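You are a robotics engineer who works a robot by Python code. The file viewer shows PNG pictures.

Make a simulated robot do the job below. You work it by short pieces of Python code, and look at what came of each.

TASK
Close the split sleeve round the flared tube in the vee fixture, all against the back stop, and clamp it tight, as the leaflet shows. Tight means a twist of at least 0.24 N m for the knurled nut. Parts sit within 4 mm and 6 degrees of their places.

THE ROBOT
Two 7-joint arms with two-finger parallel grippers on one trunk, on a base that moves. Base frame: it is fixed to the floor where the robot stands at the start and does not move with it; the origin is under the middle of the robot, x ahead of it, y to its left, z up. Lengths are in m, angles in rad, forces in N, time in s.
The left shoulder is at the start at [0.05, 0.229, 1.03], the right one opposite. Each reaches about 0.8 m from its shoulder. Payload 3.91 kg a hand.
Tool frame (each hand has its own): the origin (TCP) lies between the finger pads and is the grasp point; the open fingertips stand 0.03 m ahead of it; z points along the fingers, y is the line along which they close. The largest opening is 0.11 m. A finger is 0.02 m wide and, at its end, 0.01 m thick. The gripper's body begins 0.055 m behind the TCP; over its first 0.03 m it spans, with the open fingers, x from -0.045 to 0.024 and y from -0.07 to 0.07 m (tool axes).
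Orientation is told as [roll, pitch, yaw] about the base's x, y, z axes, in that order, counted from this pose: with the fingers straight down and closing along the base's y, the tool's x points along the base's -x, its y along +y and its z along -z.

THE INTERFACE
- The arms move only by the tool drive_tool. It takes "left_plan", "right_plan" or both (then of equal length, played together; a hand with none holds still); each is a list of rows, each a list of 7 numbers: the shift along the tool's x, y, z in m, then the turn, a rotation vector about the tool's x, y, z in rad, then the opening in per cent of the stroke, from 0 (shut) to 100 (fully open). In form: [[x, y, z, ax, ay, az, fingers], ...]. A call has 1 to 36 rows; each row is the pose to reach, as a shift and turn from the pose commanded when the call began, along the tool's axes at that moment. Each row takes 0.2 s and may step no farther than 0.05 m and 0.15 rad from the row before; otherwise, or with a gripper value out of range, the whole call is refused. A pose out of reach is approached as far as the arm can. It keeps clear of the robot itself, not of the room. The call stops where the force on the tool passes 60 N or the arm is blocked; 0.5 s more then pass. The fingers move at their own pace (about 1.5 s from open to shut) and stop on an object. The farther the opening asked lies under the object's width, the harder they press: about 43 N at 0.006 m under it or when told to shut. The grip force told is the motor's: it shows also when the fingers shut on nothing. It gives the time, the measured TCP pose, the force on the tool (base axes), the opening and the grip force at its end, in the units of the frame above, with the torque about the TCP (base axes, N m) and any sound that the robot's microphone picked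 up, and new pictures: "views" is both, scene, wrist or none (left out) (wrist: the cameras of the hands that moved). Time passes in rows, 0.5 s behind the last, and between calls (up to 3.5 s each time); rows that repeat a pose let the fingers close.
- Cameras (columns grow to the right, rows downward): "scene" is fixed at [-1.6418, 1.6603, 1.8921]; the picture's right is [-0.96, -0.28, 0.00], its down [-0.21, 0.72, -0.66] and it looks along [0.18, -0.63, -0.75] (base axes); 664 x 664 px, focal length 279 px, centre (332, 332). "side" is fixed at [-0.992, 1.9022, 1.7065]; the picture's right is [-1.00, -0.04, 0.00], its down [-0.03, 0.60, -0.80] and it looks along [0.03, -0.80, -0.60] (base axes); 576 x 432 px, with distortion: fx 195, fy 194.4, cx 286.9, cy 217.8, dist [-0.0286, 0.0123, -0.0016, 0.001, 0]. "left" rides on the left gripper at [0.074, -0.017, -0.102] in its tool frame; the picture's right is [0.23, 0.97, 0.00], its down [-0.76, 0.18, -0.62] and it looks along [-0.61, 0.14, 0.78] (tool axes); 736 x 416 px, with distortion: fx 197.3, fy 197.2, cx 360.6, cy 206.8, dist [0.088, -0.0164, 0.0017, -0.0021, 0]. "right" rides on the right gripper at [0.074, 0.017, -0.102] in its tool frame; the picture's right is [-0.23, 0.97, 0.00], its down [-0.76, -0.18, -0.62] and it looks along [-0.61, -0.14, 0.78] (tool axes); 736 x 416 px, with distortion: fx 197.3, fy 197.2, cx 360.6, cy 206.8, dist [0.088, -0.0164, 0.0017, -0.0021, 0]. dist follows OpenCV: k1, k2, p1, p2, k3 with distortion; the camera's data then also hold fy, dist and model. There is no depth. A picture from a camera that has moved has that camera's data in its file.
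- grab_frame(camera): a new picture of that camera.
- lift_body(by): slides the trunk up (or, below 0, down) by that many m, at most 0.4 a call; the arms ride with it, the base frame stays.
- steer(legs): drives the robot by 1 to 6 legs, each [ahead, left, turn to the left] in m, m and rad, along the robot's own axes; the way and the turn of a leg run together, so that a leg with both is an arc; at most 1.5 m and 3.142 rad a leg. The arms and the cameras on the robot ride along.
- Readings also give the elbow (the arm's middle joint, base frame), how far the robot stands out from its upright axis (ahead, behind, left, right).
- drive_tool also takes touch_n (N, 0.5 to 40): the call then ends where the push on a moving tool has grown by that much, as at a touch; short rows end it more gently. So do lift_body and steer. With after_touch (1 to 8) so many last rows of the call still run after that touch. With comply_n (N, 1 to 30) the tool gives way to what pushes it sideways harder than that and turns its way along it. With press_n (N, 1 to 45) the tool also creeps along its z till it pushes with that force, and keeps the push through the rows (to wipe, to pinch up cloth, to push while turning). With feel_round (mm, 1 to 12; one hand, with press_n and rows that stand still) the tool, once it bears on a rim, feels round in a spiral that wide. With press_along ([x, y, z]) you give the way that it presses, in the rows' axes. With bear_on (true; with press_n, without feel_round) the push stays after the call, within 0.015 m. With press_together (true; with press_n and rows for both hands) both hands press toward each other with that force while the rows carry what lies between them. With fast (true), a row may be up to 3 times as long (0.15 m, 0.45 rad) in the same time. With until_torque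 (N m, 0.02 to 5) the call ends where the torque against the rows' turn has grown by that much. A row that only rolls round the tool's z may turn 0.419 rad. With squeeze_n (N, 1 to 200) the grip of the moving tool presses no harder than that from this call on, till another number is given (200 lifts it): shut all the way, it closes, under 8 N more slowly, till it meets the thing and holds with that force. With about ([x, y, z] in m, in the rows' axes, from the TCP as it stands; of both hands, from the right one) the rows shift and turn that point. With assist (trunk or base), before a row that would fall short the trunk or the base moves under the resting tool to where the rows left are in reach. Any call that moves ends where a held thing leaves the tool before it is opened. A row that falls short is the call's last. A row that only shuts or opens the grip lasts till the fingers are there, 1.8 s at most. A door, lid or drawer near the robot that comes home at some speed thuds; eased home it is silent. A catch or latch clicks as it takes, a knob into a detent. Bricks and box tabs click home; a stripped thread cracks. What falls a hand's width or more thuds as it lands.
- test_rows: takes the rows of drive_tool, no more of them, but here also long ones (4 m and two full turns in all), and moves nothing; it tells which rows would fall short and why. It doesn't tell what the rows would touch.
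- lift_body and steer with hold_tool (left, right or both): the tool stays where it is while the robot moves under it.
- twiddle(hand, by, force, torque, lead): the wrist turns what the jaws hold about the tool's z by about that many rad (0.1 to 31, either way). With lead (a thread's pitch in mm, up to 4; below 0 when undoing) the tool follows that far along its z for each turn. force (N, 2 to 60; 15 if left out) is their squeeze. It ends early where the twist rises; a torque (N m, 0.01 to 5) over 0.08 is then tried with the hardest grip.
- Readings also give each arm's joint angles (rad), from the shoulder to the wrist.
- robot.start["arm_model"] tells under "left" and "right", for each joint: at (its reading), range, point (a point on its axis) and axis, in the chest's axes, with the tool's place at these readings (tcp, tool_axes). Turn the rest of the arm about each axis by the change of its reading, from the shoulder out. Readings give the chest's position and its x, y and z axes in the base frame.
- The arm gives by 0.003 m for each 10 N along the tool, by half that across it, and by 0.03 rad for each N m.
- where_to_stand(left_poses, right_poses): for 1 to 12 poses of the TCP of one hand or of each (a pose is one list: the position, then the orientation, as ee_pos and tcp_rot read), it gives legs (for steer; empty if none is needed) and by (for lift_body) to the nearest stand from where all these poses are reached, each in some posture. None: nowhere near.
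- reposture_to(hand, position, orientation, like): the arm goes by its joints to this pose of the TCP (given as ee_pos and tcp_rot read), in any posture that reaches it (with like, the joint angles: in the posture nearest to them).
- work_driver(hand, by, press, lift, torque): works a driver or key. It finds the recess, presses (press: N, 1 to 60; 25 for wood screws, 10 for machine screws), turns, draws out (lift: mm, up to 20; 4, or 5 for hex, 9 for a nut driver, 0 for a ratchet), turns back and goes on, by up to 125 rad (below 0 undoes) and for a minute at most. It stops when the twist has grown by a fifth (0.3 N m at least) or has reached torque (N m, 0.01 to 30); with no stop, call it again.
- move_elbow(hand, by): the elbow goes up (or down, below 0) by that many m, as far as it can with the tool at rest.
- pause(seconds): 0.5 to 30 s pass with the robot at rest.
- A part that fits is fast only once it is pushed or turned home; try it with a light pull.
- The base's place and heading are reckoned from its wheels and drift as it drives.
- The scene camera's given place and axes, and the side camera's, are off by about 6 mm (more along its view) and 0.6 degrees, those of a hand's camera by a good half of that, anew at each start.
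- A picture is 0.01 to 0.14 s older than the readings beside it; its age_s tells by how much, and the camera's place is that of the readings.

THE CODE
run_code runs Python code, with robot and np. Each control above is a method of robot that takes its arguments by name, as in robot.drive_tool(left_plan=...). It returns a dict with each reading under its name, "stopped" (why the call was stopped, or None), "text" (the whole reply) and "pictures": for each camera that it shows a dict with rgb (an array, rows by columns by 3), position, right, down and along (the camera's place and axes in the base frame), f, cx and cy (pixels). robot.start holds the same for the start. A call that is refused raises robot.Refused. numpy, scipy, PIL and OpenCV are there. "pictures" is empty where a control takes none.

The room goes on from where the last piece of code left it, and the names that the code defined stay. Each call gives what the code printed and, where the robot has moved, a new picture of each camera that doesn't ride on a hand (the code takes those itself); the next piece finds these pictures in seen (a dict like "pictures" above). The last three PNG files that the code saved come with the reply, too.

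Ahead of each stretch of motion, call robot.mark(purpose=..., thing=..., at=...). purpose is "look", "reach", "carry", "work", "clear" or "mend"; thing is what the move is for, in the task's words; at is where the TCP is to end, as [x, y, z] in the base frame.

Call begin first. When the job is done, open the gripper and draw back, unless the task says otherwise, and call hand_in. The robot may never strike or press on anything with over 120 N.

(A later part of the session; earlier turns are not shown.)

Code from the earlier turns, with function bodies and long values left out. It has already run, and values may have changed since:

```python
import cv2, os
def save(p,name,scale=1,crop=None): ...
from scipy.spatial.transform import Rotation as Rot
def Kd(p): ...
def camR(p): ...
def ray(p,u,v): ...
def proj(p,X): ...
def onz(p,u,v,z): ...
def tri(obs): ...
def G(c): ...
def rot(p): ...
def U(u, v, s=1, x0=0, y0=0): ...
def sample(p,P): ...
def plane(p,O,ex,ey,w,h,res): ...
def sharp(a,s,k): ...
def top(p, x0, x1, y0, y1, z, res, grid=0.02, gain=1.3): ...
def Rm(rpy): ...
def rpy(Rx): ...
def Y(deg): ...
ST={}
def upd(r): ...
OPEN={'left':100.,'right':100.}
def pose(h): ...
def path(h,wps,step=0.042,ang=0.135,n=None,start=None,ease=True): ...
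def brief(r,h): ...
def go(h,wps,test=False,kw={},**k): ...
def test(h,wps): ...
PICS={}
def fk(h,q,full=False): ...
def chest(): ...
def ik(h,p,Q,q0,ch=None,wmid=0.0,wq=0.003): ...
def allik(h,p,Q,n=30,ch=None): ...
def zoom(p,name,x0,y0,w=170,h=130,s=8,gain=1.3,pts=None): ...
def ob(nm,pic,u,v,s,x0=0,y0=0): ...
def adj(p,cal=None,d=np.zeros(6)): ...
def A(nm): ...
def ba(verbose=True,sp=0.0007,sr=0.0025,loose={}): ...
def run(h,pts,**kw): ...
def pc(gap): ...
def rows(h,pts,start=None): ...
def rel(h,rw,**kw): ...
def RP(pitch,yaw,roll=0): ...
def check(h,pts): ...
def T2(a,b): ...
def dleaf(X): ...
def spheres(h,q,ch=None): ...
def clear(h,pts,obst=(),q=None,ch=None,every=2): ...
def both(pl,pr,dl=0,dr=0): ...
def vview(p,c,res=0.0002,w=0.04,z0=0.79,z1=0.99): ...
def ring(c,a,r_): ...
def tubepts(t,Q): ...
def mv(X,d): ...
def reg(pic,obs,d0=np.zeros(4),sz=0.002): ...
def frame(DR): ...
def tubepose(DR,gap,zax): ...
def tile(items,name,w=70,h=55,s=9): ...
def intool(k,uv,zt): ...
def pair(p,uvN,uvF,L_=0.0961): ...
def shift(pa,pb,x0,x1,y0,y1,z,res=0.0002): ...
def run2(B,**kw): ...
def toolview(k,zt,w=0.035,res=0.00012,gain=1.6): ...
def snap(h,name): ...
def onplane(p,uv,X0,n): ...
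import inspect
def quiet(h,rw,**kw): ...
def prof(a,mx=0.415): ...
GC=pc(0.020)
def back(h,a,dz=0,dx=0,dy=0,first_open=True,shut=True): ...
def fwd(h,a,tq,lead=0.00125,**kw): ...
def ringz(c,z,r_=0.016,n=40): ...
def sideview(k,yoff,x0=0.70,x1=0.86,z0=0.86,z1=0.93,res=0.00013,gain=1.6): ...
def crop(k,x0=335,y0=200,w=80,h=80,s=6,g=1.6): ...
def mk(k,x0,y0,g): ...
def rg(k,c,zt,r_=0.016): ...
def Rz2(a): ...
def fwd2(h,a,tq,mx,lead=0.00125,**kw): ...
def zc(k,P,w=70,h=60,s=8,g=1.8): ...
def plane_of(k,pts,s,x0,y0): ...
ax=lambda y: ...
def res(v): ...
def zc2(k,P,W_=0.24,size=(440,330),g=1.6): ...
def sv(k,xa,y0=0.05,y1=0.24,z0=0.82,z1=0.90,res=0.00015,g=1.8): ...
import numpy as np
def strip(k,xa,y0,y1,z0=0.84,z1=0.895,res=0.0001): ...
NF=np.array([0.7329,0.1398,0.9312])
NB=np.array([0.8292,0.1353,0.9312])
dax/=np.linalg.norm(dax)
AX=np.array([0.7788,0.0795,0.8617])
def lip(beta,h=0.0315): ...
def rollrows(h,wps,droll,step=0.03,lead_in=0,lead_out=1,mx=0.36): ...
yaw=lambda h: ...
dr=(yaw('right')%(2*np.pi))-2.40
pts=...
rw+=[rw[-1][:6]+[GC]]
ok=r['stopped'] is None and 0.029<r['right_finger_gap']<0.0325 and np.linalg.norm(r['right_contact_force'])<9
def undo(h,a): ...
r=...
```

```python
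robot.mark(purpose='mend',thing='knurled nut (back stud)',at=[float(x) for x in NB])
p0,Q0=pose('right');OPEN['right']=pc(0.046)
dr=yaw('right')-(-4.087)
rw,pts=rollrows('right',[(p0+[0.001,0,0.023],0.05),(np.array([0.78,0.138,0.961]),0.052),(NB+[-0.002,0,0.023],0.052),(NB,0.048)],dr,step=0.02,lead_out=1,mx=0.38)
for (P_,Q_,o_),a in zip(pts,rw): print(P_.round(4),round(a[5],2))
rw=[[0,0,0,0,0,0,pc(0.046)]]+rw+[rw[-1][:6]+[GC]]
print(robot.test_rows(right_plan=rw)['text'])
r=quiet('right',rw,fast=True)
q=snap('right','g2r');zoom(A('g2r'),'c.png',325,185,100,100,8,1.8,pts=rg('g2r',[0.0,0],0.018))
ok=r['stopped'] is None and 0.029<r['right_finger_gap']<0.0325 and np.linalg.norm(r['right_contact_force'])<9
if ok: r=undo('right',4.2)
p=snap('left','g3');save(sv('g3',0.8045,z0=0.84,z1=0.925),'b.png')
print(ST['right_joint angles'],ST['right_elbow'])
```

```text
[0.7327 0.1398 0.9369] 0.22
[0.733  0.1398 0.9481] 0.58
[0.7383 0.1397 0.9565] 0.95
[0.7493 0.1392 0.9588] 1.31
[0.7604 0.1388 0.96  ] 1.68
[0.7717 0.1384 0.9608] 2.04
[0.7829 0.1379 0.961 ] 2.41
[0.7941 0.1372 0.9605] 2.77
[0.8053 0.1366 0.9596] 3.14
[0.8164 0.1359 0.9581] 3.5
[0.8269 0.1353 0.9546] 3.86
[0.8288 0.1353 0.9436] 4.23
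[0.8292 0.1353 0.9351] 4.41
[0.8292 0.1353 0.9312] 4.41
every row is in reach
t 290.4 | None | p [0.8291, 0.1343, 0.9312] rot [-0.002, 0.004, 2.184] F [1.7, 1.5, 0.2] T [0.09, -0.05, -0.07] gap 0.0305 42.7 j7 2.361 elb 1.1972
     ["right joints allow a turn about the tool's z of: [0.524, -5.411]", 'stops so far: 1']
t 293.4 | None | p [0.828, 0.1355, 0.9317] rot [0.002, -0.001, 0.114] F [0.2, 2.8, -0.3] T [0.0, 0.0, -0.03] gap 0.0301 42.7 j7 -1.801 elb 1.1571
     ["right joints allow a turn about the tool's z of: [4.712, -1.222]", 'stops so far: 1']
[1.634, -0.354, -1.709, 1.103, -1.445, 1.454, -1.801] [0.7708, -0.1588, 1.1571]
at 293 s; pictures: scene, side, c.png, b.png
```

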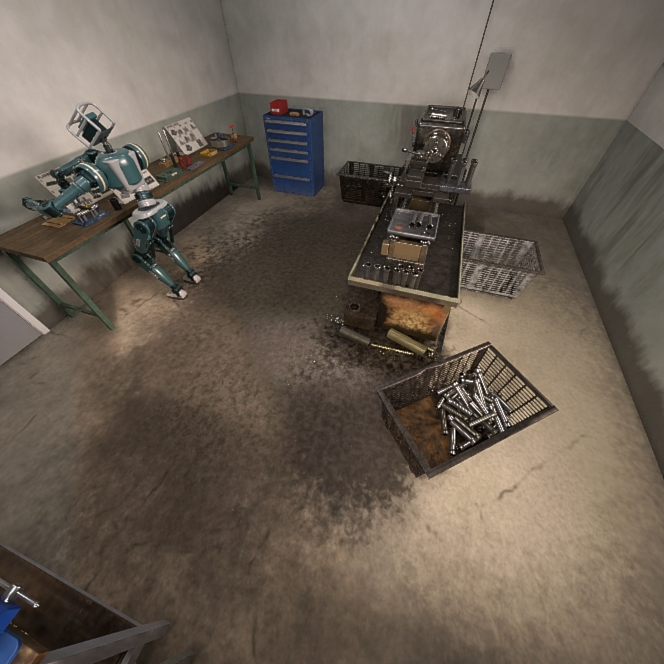

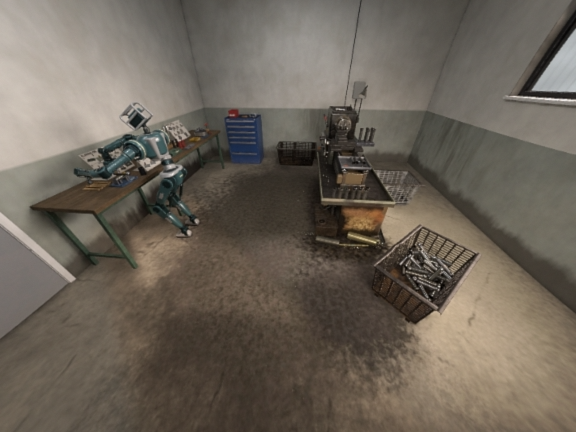

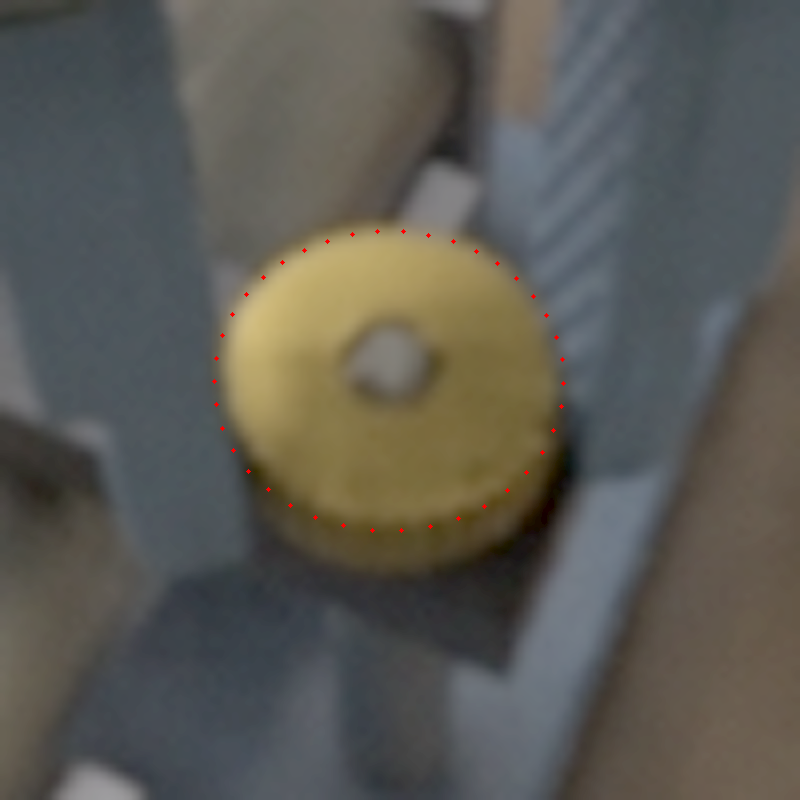

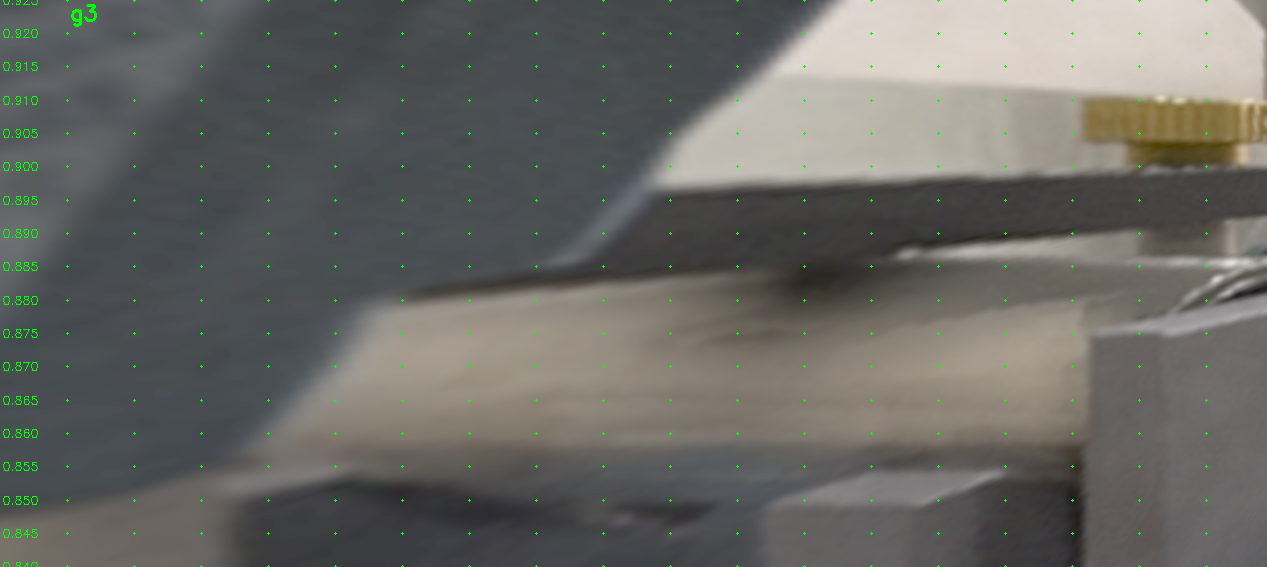

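```python
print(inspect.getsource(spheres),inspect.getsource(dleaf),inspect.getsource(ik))
def lipy(beta,y,h=0.0315):
    T=Rot.from_rotvec(dax*np.radians(beta)).as_matrix();return AX+dax*(y-AX[1])+T@np.array([0,0,h]),T@Y(-92.5)
for y,b0,b1 in ((0.0795,11,0),(0.0795,5.5,-5.5),(0.175,11,0)):
    print(y,b0,b1)
    clear('right',[(np.array([0.81,0.12,0.96]),Y(-40),50),(*lipy(b0,y,0.08),50),(*lipy(b0,y),50),(*lipy(b1,y),50)],every=1)
    clear('right',[(np.array([0.81,0.12,0.96]),Y(-40),50),(*lipy(b0,y,0.08),50),(*lipy(b0,y),50)],every=1)
```

```text
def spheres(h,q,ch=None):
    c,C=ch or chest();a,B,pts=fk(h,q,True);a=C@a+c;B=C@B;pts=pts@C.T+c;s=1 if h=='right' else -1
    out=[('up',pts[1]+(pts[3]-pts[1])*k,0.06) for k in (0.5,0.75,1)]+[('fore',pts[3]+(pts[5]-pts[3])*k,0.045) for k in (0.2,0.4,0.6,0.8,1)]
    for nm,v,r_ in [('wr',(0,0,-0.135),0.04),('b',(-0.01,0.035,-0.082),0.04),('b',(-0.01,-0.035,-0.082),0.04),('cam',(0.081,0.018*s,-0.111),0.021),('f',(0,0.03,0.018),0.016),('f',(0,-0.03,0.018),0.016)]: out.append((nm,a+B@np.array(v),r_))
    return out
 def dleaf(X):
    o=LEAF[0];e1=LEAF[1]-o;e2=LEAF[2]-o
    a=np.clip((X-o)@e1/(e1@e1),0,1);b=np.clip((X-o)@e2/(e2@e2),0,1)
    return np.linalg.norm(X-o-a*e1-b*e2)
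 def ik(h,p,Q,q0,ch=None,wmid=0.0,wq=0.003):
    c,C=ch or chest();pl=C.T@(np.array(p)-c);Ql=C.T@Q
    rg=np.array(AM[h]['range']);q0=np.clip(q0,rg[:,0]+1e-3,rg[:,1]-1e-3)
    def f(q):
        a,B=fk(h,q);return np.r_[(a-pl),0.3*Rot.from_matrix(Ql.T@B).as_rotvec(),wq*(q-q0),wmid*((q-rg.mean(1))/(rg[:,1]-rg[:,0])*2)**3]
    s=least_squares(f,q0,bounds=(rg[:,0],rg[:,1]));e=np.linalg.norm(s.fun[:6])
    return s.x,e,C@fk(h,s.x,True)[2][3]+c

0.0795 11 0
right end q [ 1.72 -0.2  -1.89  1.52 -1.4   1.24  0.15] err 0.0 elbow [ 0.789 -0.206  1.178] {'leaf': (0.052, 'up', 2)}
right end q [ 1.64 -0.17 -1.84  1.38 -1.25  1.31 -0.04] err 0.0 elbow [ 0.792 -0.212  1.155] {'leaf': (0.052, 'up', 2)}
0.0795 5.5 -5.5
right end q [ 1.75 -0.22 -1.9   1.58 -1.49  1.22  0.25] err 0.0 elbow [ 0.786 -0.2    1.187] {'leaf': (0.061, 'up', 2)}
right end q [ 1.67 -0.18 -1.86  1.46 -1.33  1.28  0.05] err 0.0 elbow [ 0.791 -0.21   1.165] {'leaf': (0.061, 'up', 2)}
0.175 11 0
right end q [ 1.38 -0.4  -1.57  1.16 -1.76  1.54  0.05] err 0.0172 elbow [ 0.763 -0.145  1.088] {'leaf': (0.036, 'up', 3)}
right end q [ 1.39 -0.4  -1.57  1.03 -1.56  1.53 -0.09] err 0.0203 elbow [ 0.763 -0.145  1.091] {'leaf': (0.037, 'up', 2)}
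at 293 s; pictures: none, as the robot has not moved
```

```python
P1,Q1=lip(11,0.038)
robot.mark(purpose='mend',thing='upper half of the split sleeve',at=[float(x) for x in lip(11)[0]])
p0,Q0=pose('right');OPEN['right']=pc(0.046)
T6=Rot.from_rotvec(dax*np.radians(7)).as_matrix()
wps=[(p0+[0,-0.001,0.025],Y(-5),0.052),(np.array([0.806,0.095,0.962]),T6@Y(-62),0.07),(lip(11,0.08)[0],Q1,0.075),(P1,Q1,0.072)]
pr=path('right',wps,step=0.016,ang=0.135)
for P_,Q_,o_ in pr:
    g=o_*0.0011/2+0.01
    print(P_.round(3),[(P_+Q_@np.array(v)).round(3) for v in ([0.0,g,0.03],[0.0,-g,0.03])])
rw=[[0,0,0,0,0,0,pc(0.046)]]+rows('right',pr)
tx=robot.test_rows(right_plan=rw)['text'];print(len(rw),tx)
if tx.startswith('every'):
    r=quiet('right',rw);print(r['right_joint angles'],r['right_elbow'])
    clear('right',[(*lip(11),50),(*lip(0),50)],every=1)
    q=snap('right','h0r');p=snap('left','h0')
    t_=np.linspace(0,np.pi,19);ux=np.cross(dax,[0,0,1])
    ARC=np.array([AX+dax*0.006+0.026*(np.cos(a)*ux+np.sin(a)*np.array([0,0,1])) for a in t_])
    zoom(A('h0r'),'c.png',290,170,170,120,8,1.8,pts=ARC)
    zoom(A('h0'),'b.png',380,200,180,130,7,1.8,pts=ARC)
```

```text
[0.828 0.135 0.941] [array([0.826, 0.169, 0.911]), array([0.83 , 0.102, 0.911])]
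[0.828 0.135 0.956] [array([0.83 , 0.17 , 0.926]), array([0.826, 0.099, 0.926])]
[0.828 0.133 0.958] [array([0.834, 0.169, 0.928]), array([0.82 , 0.096, 0.928])]
[0.826 0.129 0.959] [array([0.837, 0.165, 0.929]), array([0.812, 0.093, 0.93 ])]
[0.823 0.124 0.96 ] [array([0.839, 0.158, 0.929]), array([0.804, 0.088, 0.932])]
[0.819 0.117 0.961] [array([0.84 , 0.15 , 0.929]), array([0.794, 0.083, 0.933])]
[0.815 0.11  0.962] [array([0.841, 0.141, 0.929]), array([0.785, 0.079, 0.934])]
[0.811 0.104 0.962] [array([0.841, 0.131, 0.929]), array([0.776, 0.076, 0.935])]
[0.808 0.098 0.962] [array([0.842, 0.121, 0.928]), array([0.767, 0.074, 0.936])]
[0.805 0.093 0.962] [array([0.842, 0.112, 0.927]), array([0.76 , 0.074, 0.937])]
[0.802 0.087 0.958] [array([0.841, 0.101, 0.922]), array([0.754, 0.074, 0.935])]
[0.799 0.082 0.952] [array([0.839, 0.09 , 0.915]), array([0.748, 0.075, 0.93 ])]
[0.796 0.079 0.944] [array([0.836, 0.081, 0.906]), array([0.744, 0.078, 0.923])]
[0.792 0.079 0.932] [array([0.832, 0.077, 0.894]), array([0.74 , 0.081, 0.912])]
[0.789 0.079 0.917] [array([0.829, 0.077, 0.878]), array([0.738, 0.081, 0.896])]
[0.787 0.079 0.905] [array([0.826, 0.077, 0.866]), array([0.736, 0.081, 0.884])]
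[0.786 0.079 0.899] [array([0.825, 0.077, 0.861]), array([0.735, 0.081, 0.878])]
18 every row is in reach
t 297.6 | None | p [0.7864, 0.0789, 0.9003] rot [-0.192, -0.003, -1.618] F [1.1, 0.1, 0.7] T [0.02, -0.02, 0.01] gap 0.0729 0.1 j7 -0.03 elb 1.1536
     ["right joints allow a turn about the tool's z of: [3.316, -2.967]", 'stops so far: 1']
[1.623, -0.166, -1.808, 1.384, -1.274, 1.344, -0.03] [0.7933, -0.2123, 1.1536]
right end q [ 1.69 -0.19 -1.86  1.52 -1.43  1.26  0.15] err 0.0 elbow [ 0.79  -0.208  1.171] {'leaf': (0.047, 'up', 0)}
at 298 s; pictures: scene, side, c.png, b.png
```

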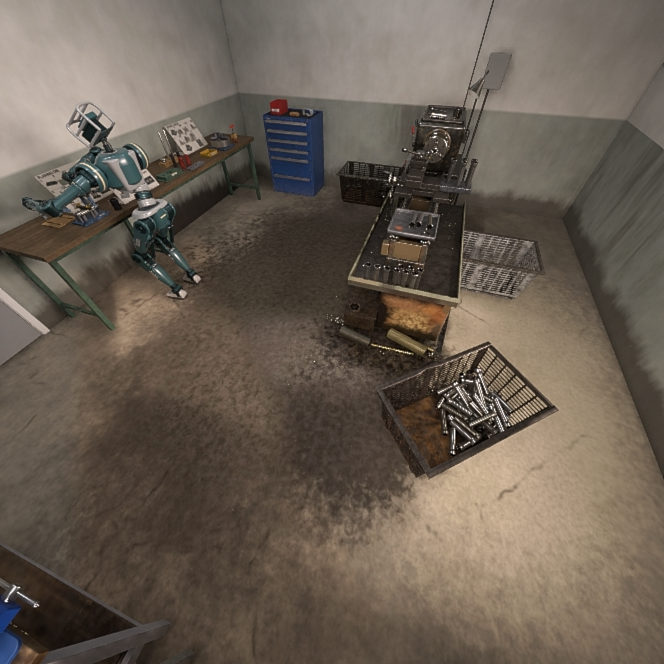

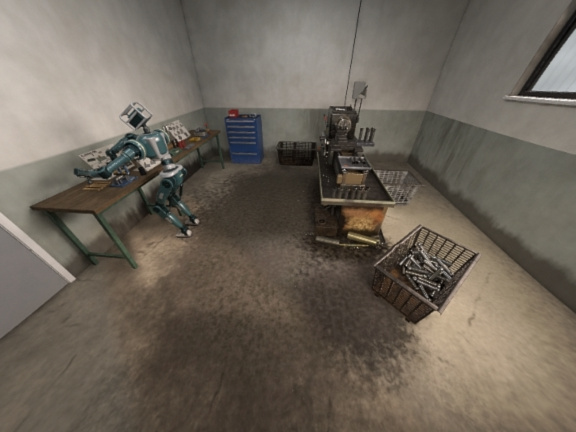

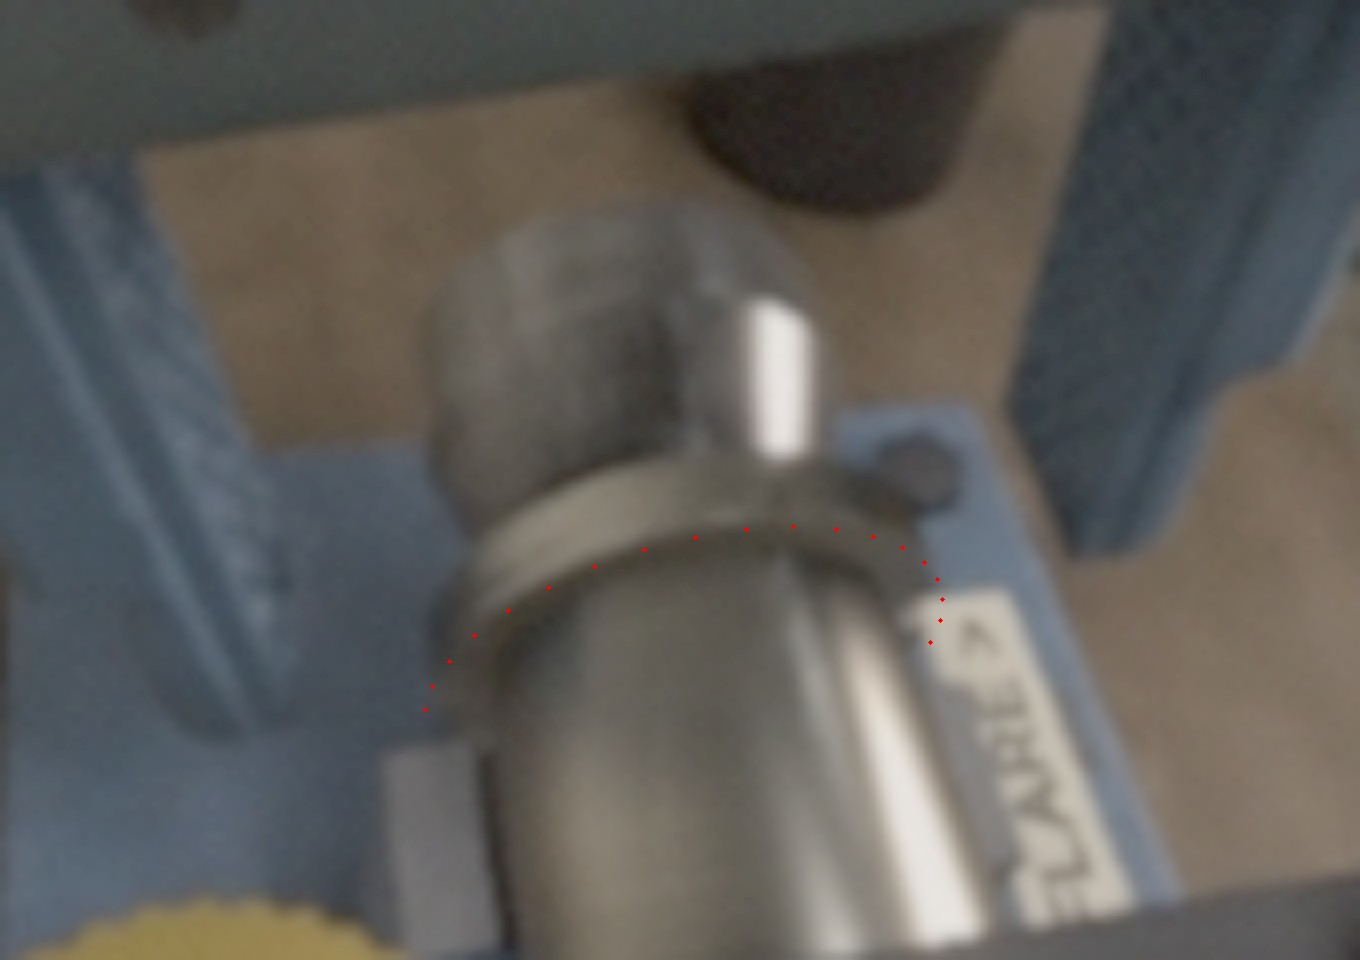

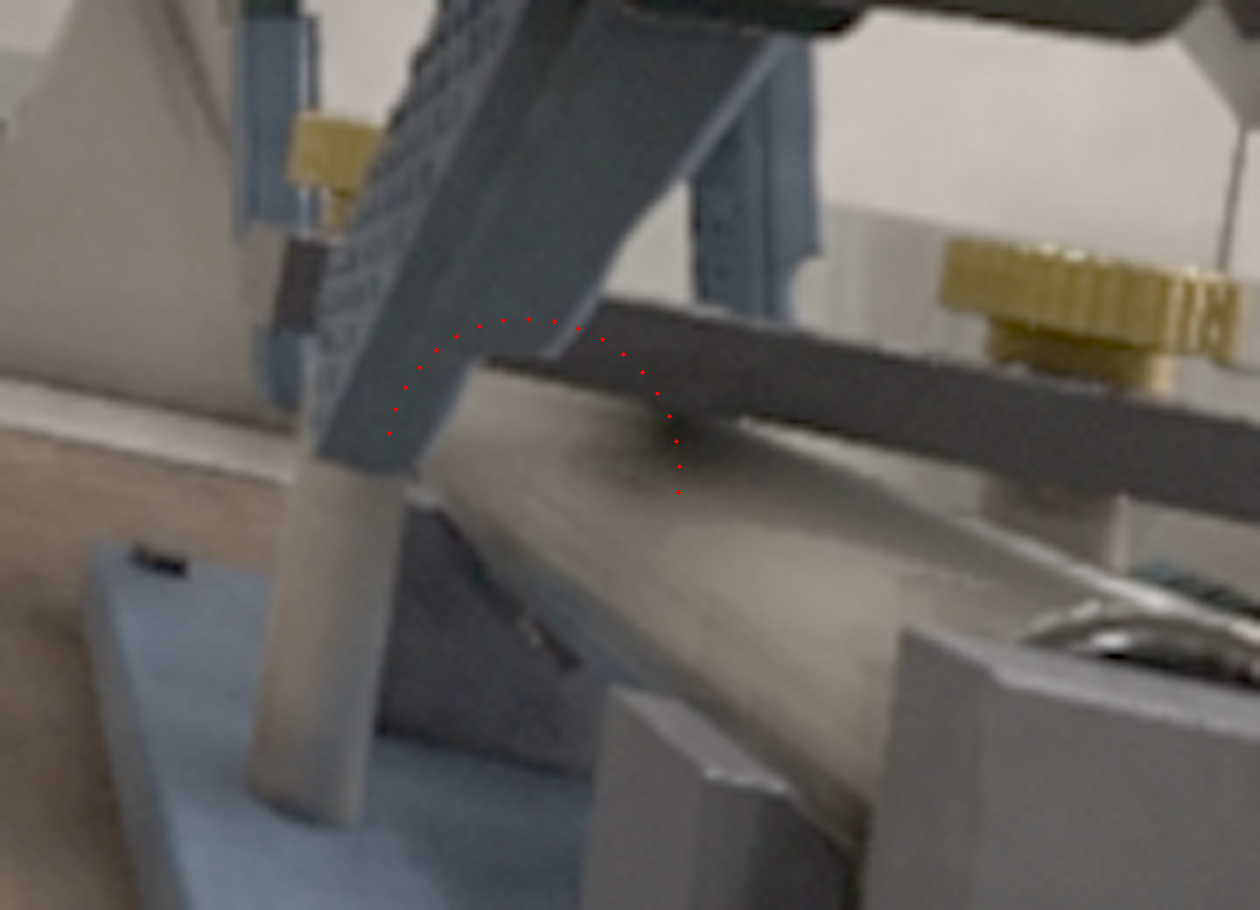

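```python
pm=(pose('right')[0]+PICS['h0r']['tcp'][0])/2;Q0=pose('right')[1];print(PICS['h0r']['tcp'][0].round(4))
dl=Q0.T@(lip(11)[0]+[0.0003,0,0]-pm);print(dl.round(4))
rw=[[*(dl*0.6),0,0,0,pc(0.066)],[*dl,0,0,0,pc(0.064)],[*dl,0,0,0,pc(0.035)]]
r=quiet('right',rw)
q=snap('right','h1r');p=snap('left','h1')
zoom(A('h1r'),'c.png',290,170,170,120,8,1.8,pts=ARC)
save(sv('h1',0.8045,z0=0.84,z1=0.925),'b.png')
print(PICS['h1r']['tcp'][0].round(4))
```

```text
[0.786  0.0768 0.8997]
[0.0013 0.0002 0.0075]
t 298.8 | None | p [0.7845, 0.0784, 0.895] rot [-0.192, -0.002, -1.615] F [0.3, 0.1, 4.9] T [0.01, 0.05, 0.03] gap 0.0493 43.2 j7 -0.033 elb 1.149
     ["right joints allow a turn about the tool's z of: [3.316, -2.967]", 'stops so far: 1']
[0.7849 0.0787 0.8943]
at 299 s; pictures: scene, side, c.png, b.png
```

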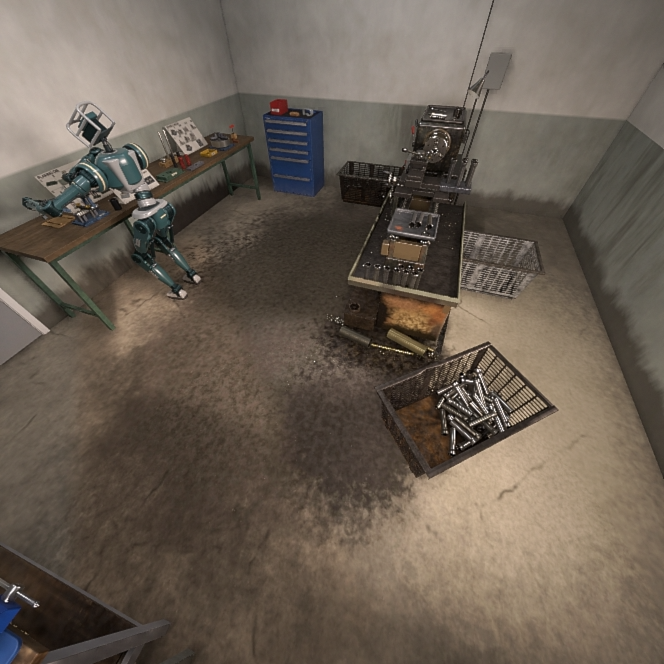

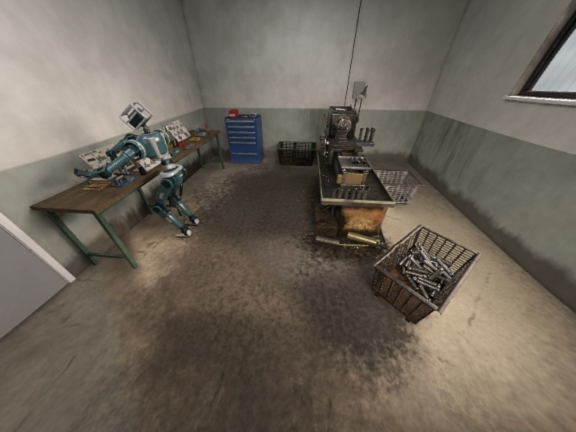

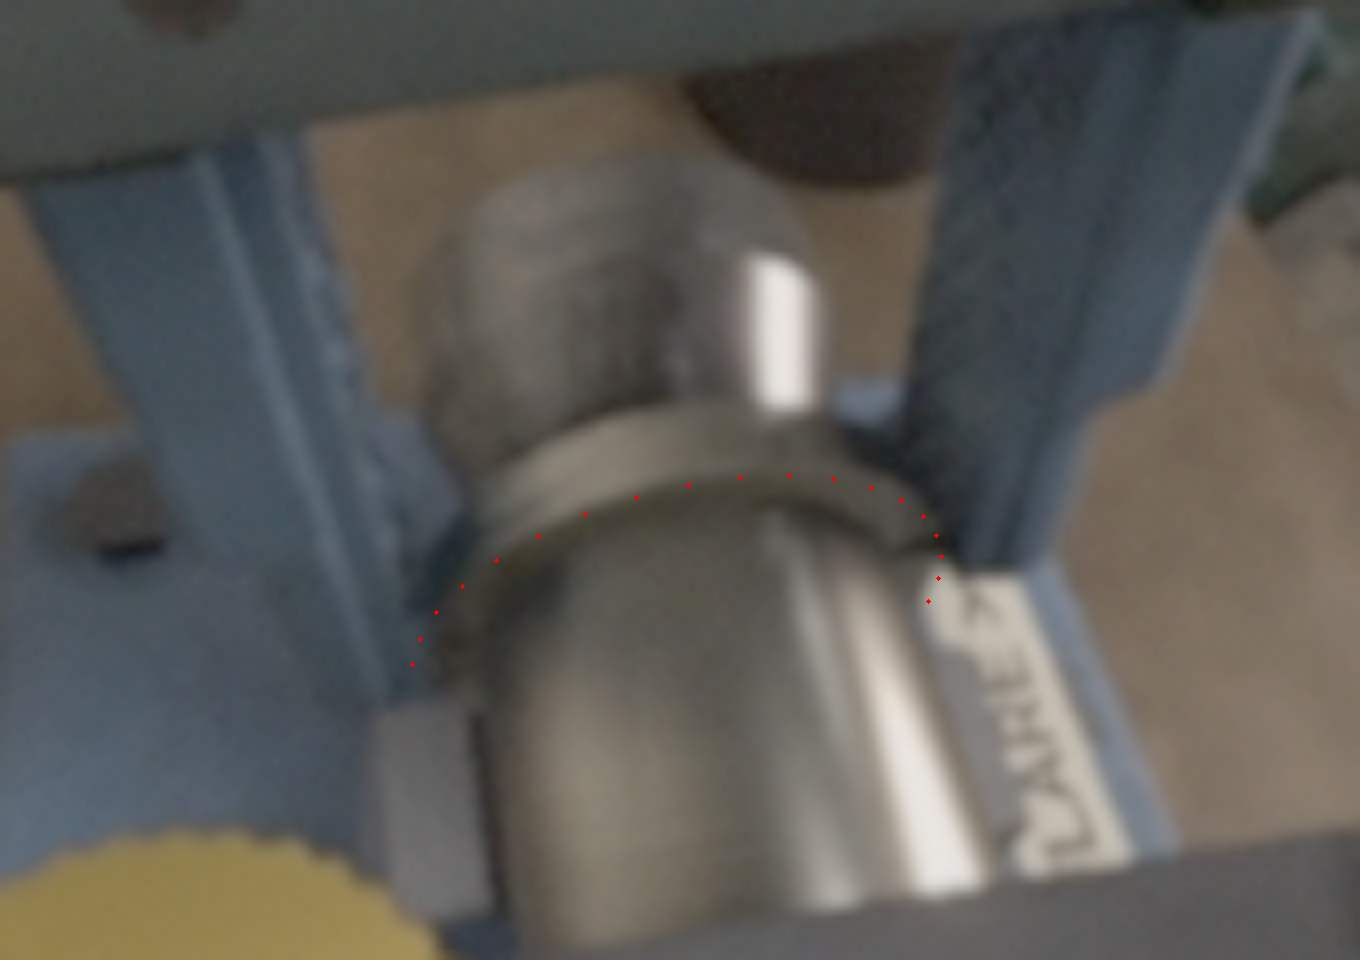

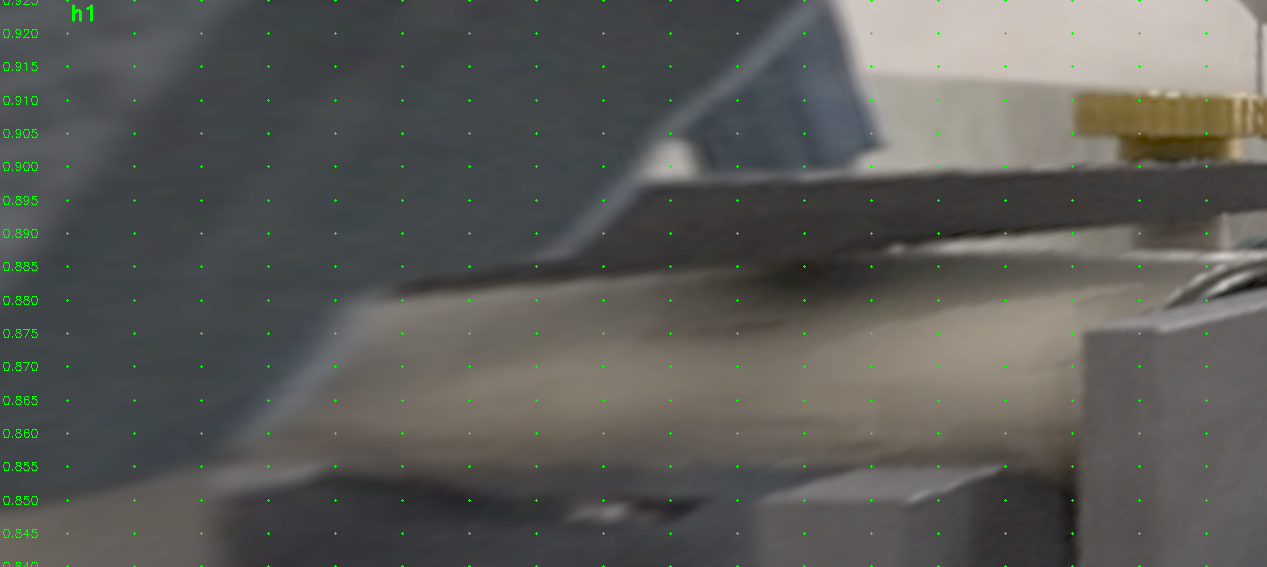

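```python
def avg(name,n=6):
    acc=[snap('left','tmp')['rgb'].astype(float) for i in range(n)]
    PICS[name]=dict(PICS['f1']);PICS[name]['rgb']=np.clip(np.mean(acc,0),0,255).astype(np.uint8)
def fix(name):
    a=PICS[name]['rgb'];PICS[name+'f']=dict(PICS['f1']);PICS[name+'f']['rgb']=a
avg('h1m');fix('h0')
save(np.vstack([sv(k,0.8045,y0=0.08,z0=0.84,z1=0.895,res=0.00012) for k in ('f1m','h0f','h1m')]),'b.png')
```

```text
at 302 s; pictures: b.png
```

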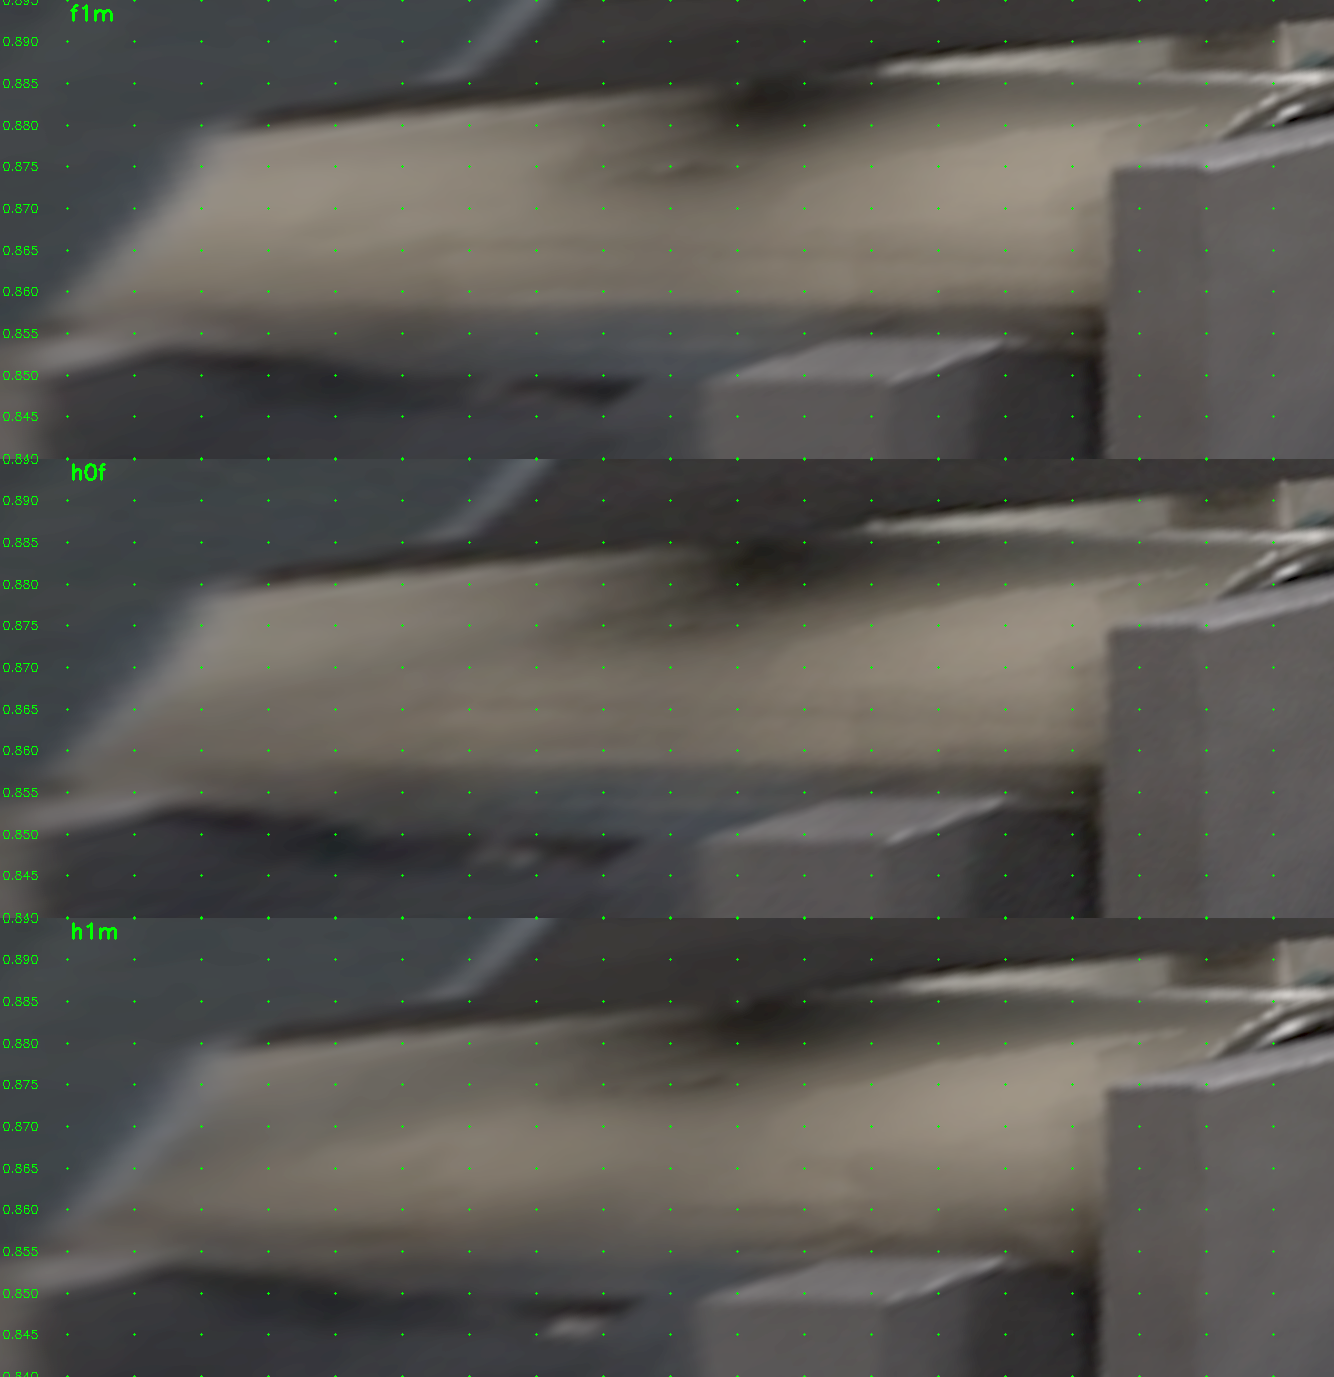

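```python
def avgr(name,n=8):
    acc=[snap('right',name)['rgb'].astype(float) for i in range(n)]
    PICS[name]['rgb']=np.clip(np.mean(acc,0),0,255).astype(np.uint8)
def endview(k,yo=0.006,w=0.036,res=0.00011,g=2.0):
    ux=np.cross(dax,[0,0,1])
    a=plane(A(k),AX+dax*yo+ux*w+np.array([0,0,0.032]),-ux,[0,0,-1],2*w,0.055,res)
    a=np.clip(255*(a/255.)**(1/g),0,255).astype(np.uint8).copy()
    for z in np.arange(-0.02,0.031,0.005):
        v=int((0.032-z)/res);cv2.putText(a,'%d'%round(z*1000),(2,v+4),0,0.4,(0,255,0),1)
        for x in np.arange(-0.03,0.031,0.01): cv2.circle(a,(int((w+x)/res),v),1,(0,255,0),-1)
    cv2.putText(a,k,(40,20),0,0.7,(0,255,0),2);return a
avgr('h1rm')
save(np.hstack([endview('h0r'),endview('h1rm')]),'a.png')
zoom(A('h1rm'),'c.png',330,205,105,85,13,2.2)
print(ST['clock'])
```

```text
298.8
at 302 s; pictures: a.png, c.png
```

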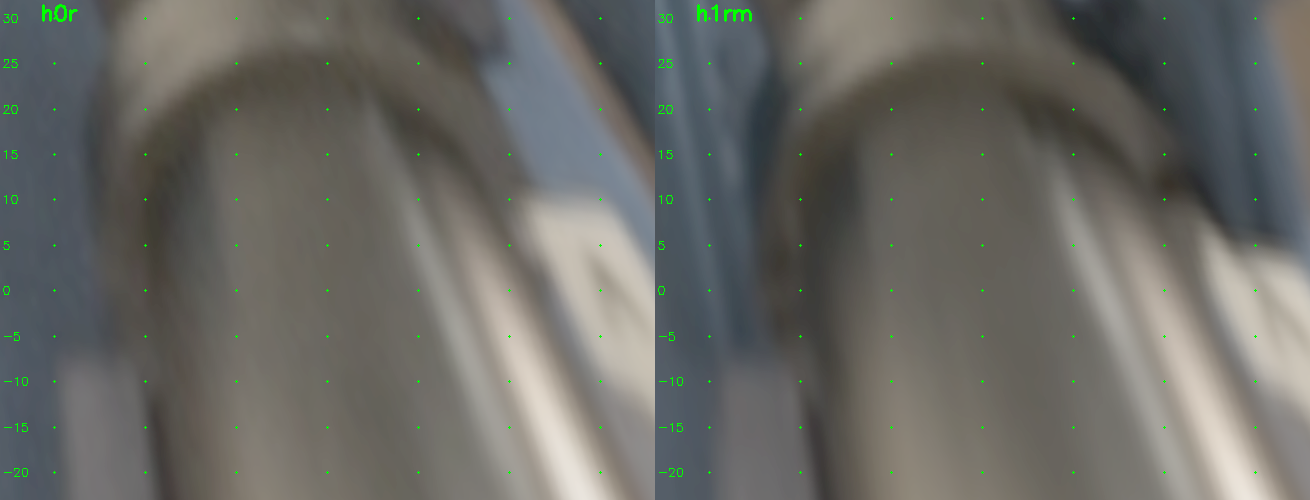

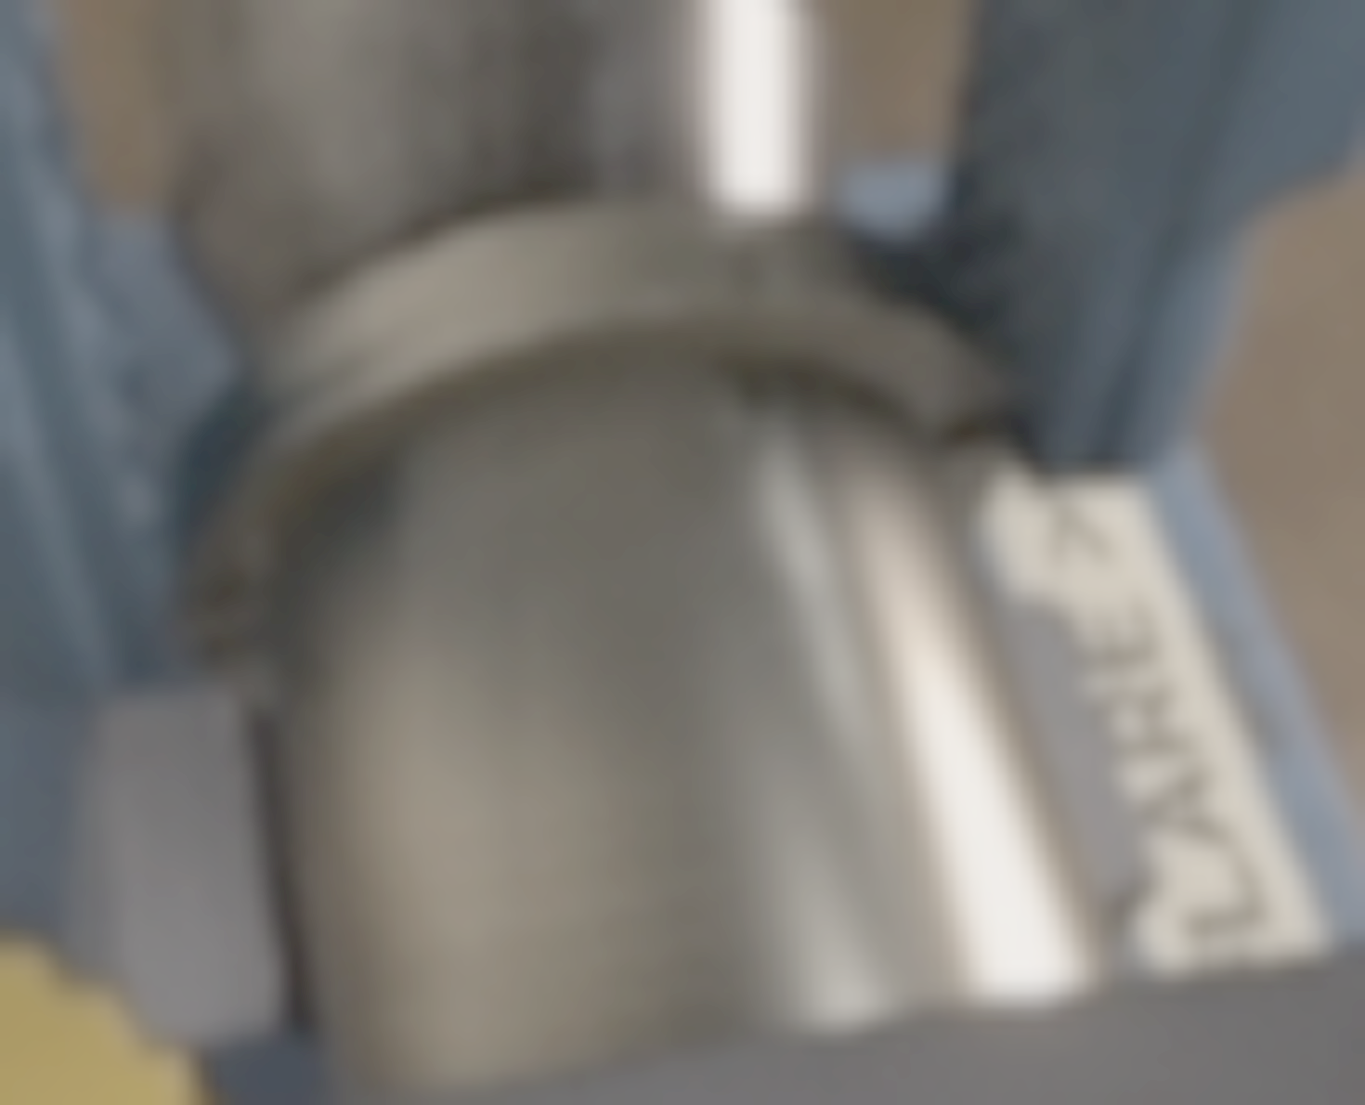

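```python
robot.mark(purpose='mend',thing='upper half of the split sleeve',at=[float(x) for x in lip(0)[0]])
Q0=pose('right')[1];axt=Q0.T@dax;print(axt.round(3))
def rollax(h,deg,n,hz,o,dz=0):
    out=[]
    for t_ in np.arange(1,n+1)/n:
        v=np.array([1.,0,0])*np.radians(deg)*t_;Rr=Rot.from_rotvec(v).as_matrix();c=np.array([0,0,hz])
        out.append([*(c-Rr@c+Rr@np.array([0,0,dz*t_])),*v,o])
    return out
r=quiet('right',rollax('right',-11,6,0.0312,pc(0.035)),until_torque=0.8)
avg('h2m');avgr('h2rm',4)
save(np.vstack([sv(k,0.8045,y0=0.08,z0=0.84,z1=0.895,res=0.00012) for k in ('h1m','h2m')]),'b.png')
save(np.hstack([endview('h1rm'),endview('h2rm')]),'a.png')
zoom(A('h2rm'),'c.png',330,205,105,85,13,2.2)
```

```text
[ 1.    -0.002 -0.002]
t 303.5 | None | p [0.7795, 0.0807, 0.8987] rot [-0.003, -0.002, -1.622] F [1.4, -1.0, 11.9] T [0.0, 0.14, 0.07] gap 0.046 42.6 j7 0.15 elb 1.1729
     ["right joints allow a turn about the tool's z of: [2.967, -3.142]", 'stops so far: 1']
at 304 s; pictures: scene, side, b.png, a.png, c.png
```

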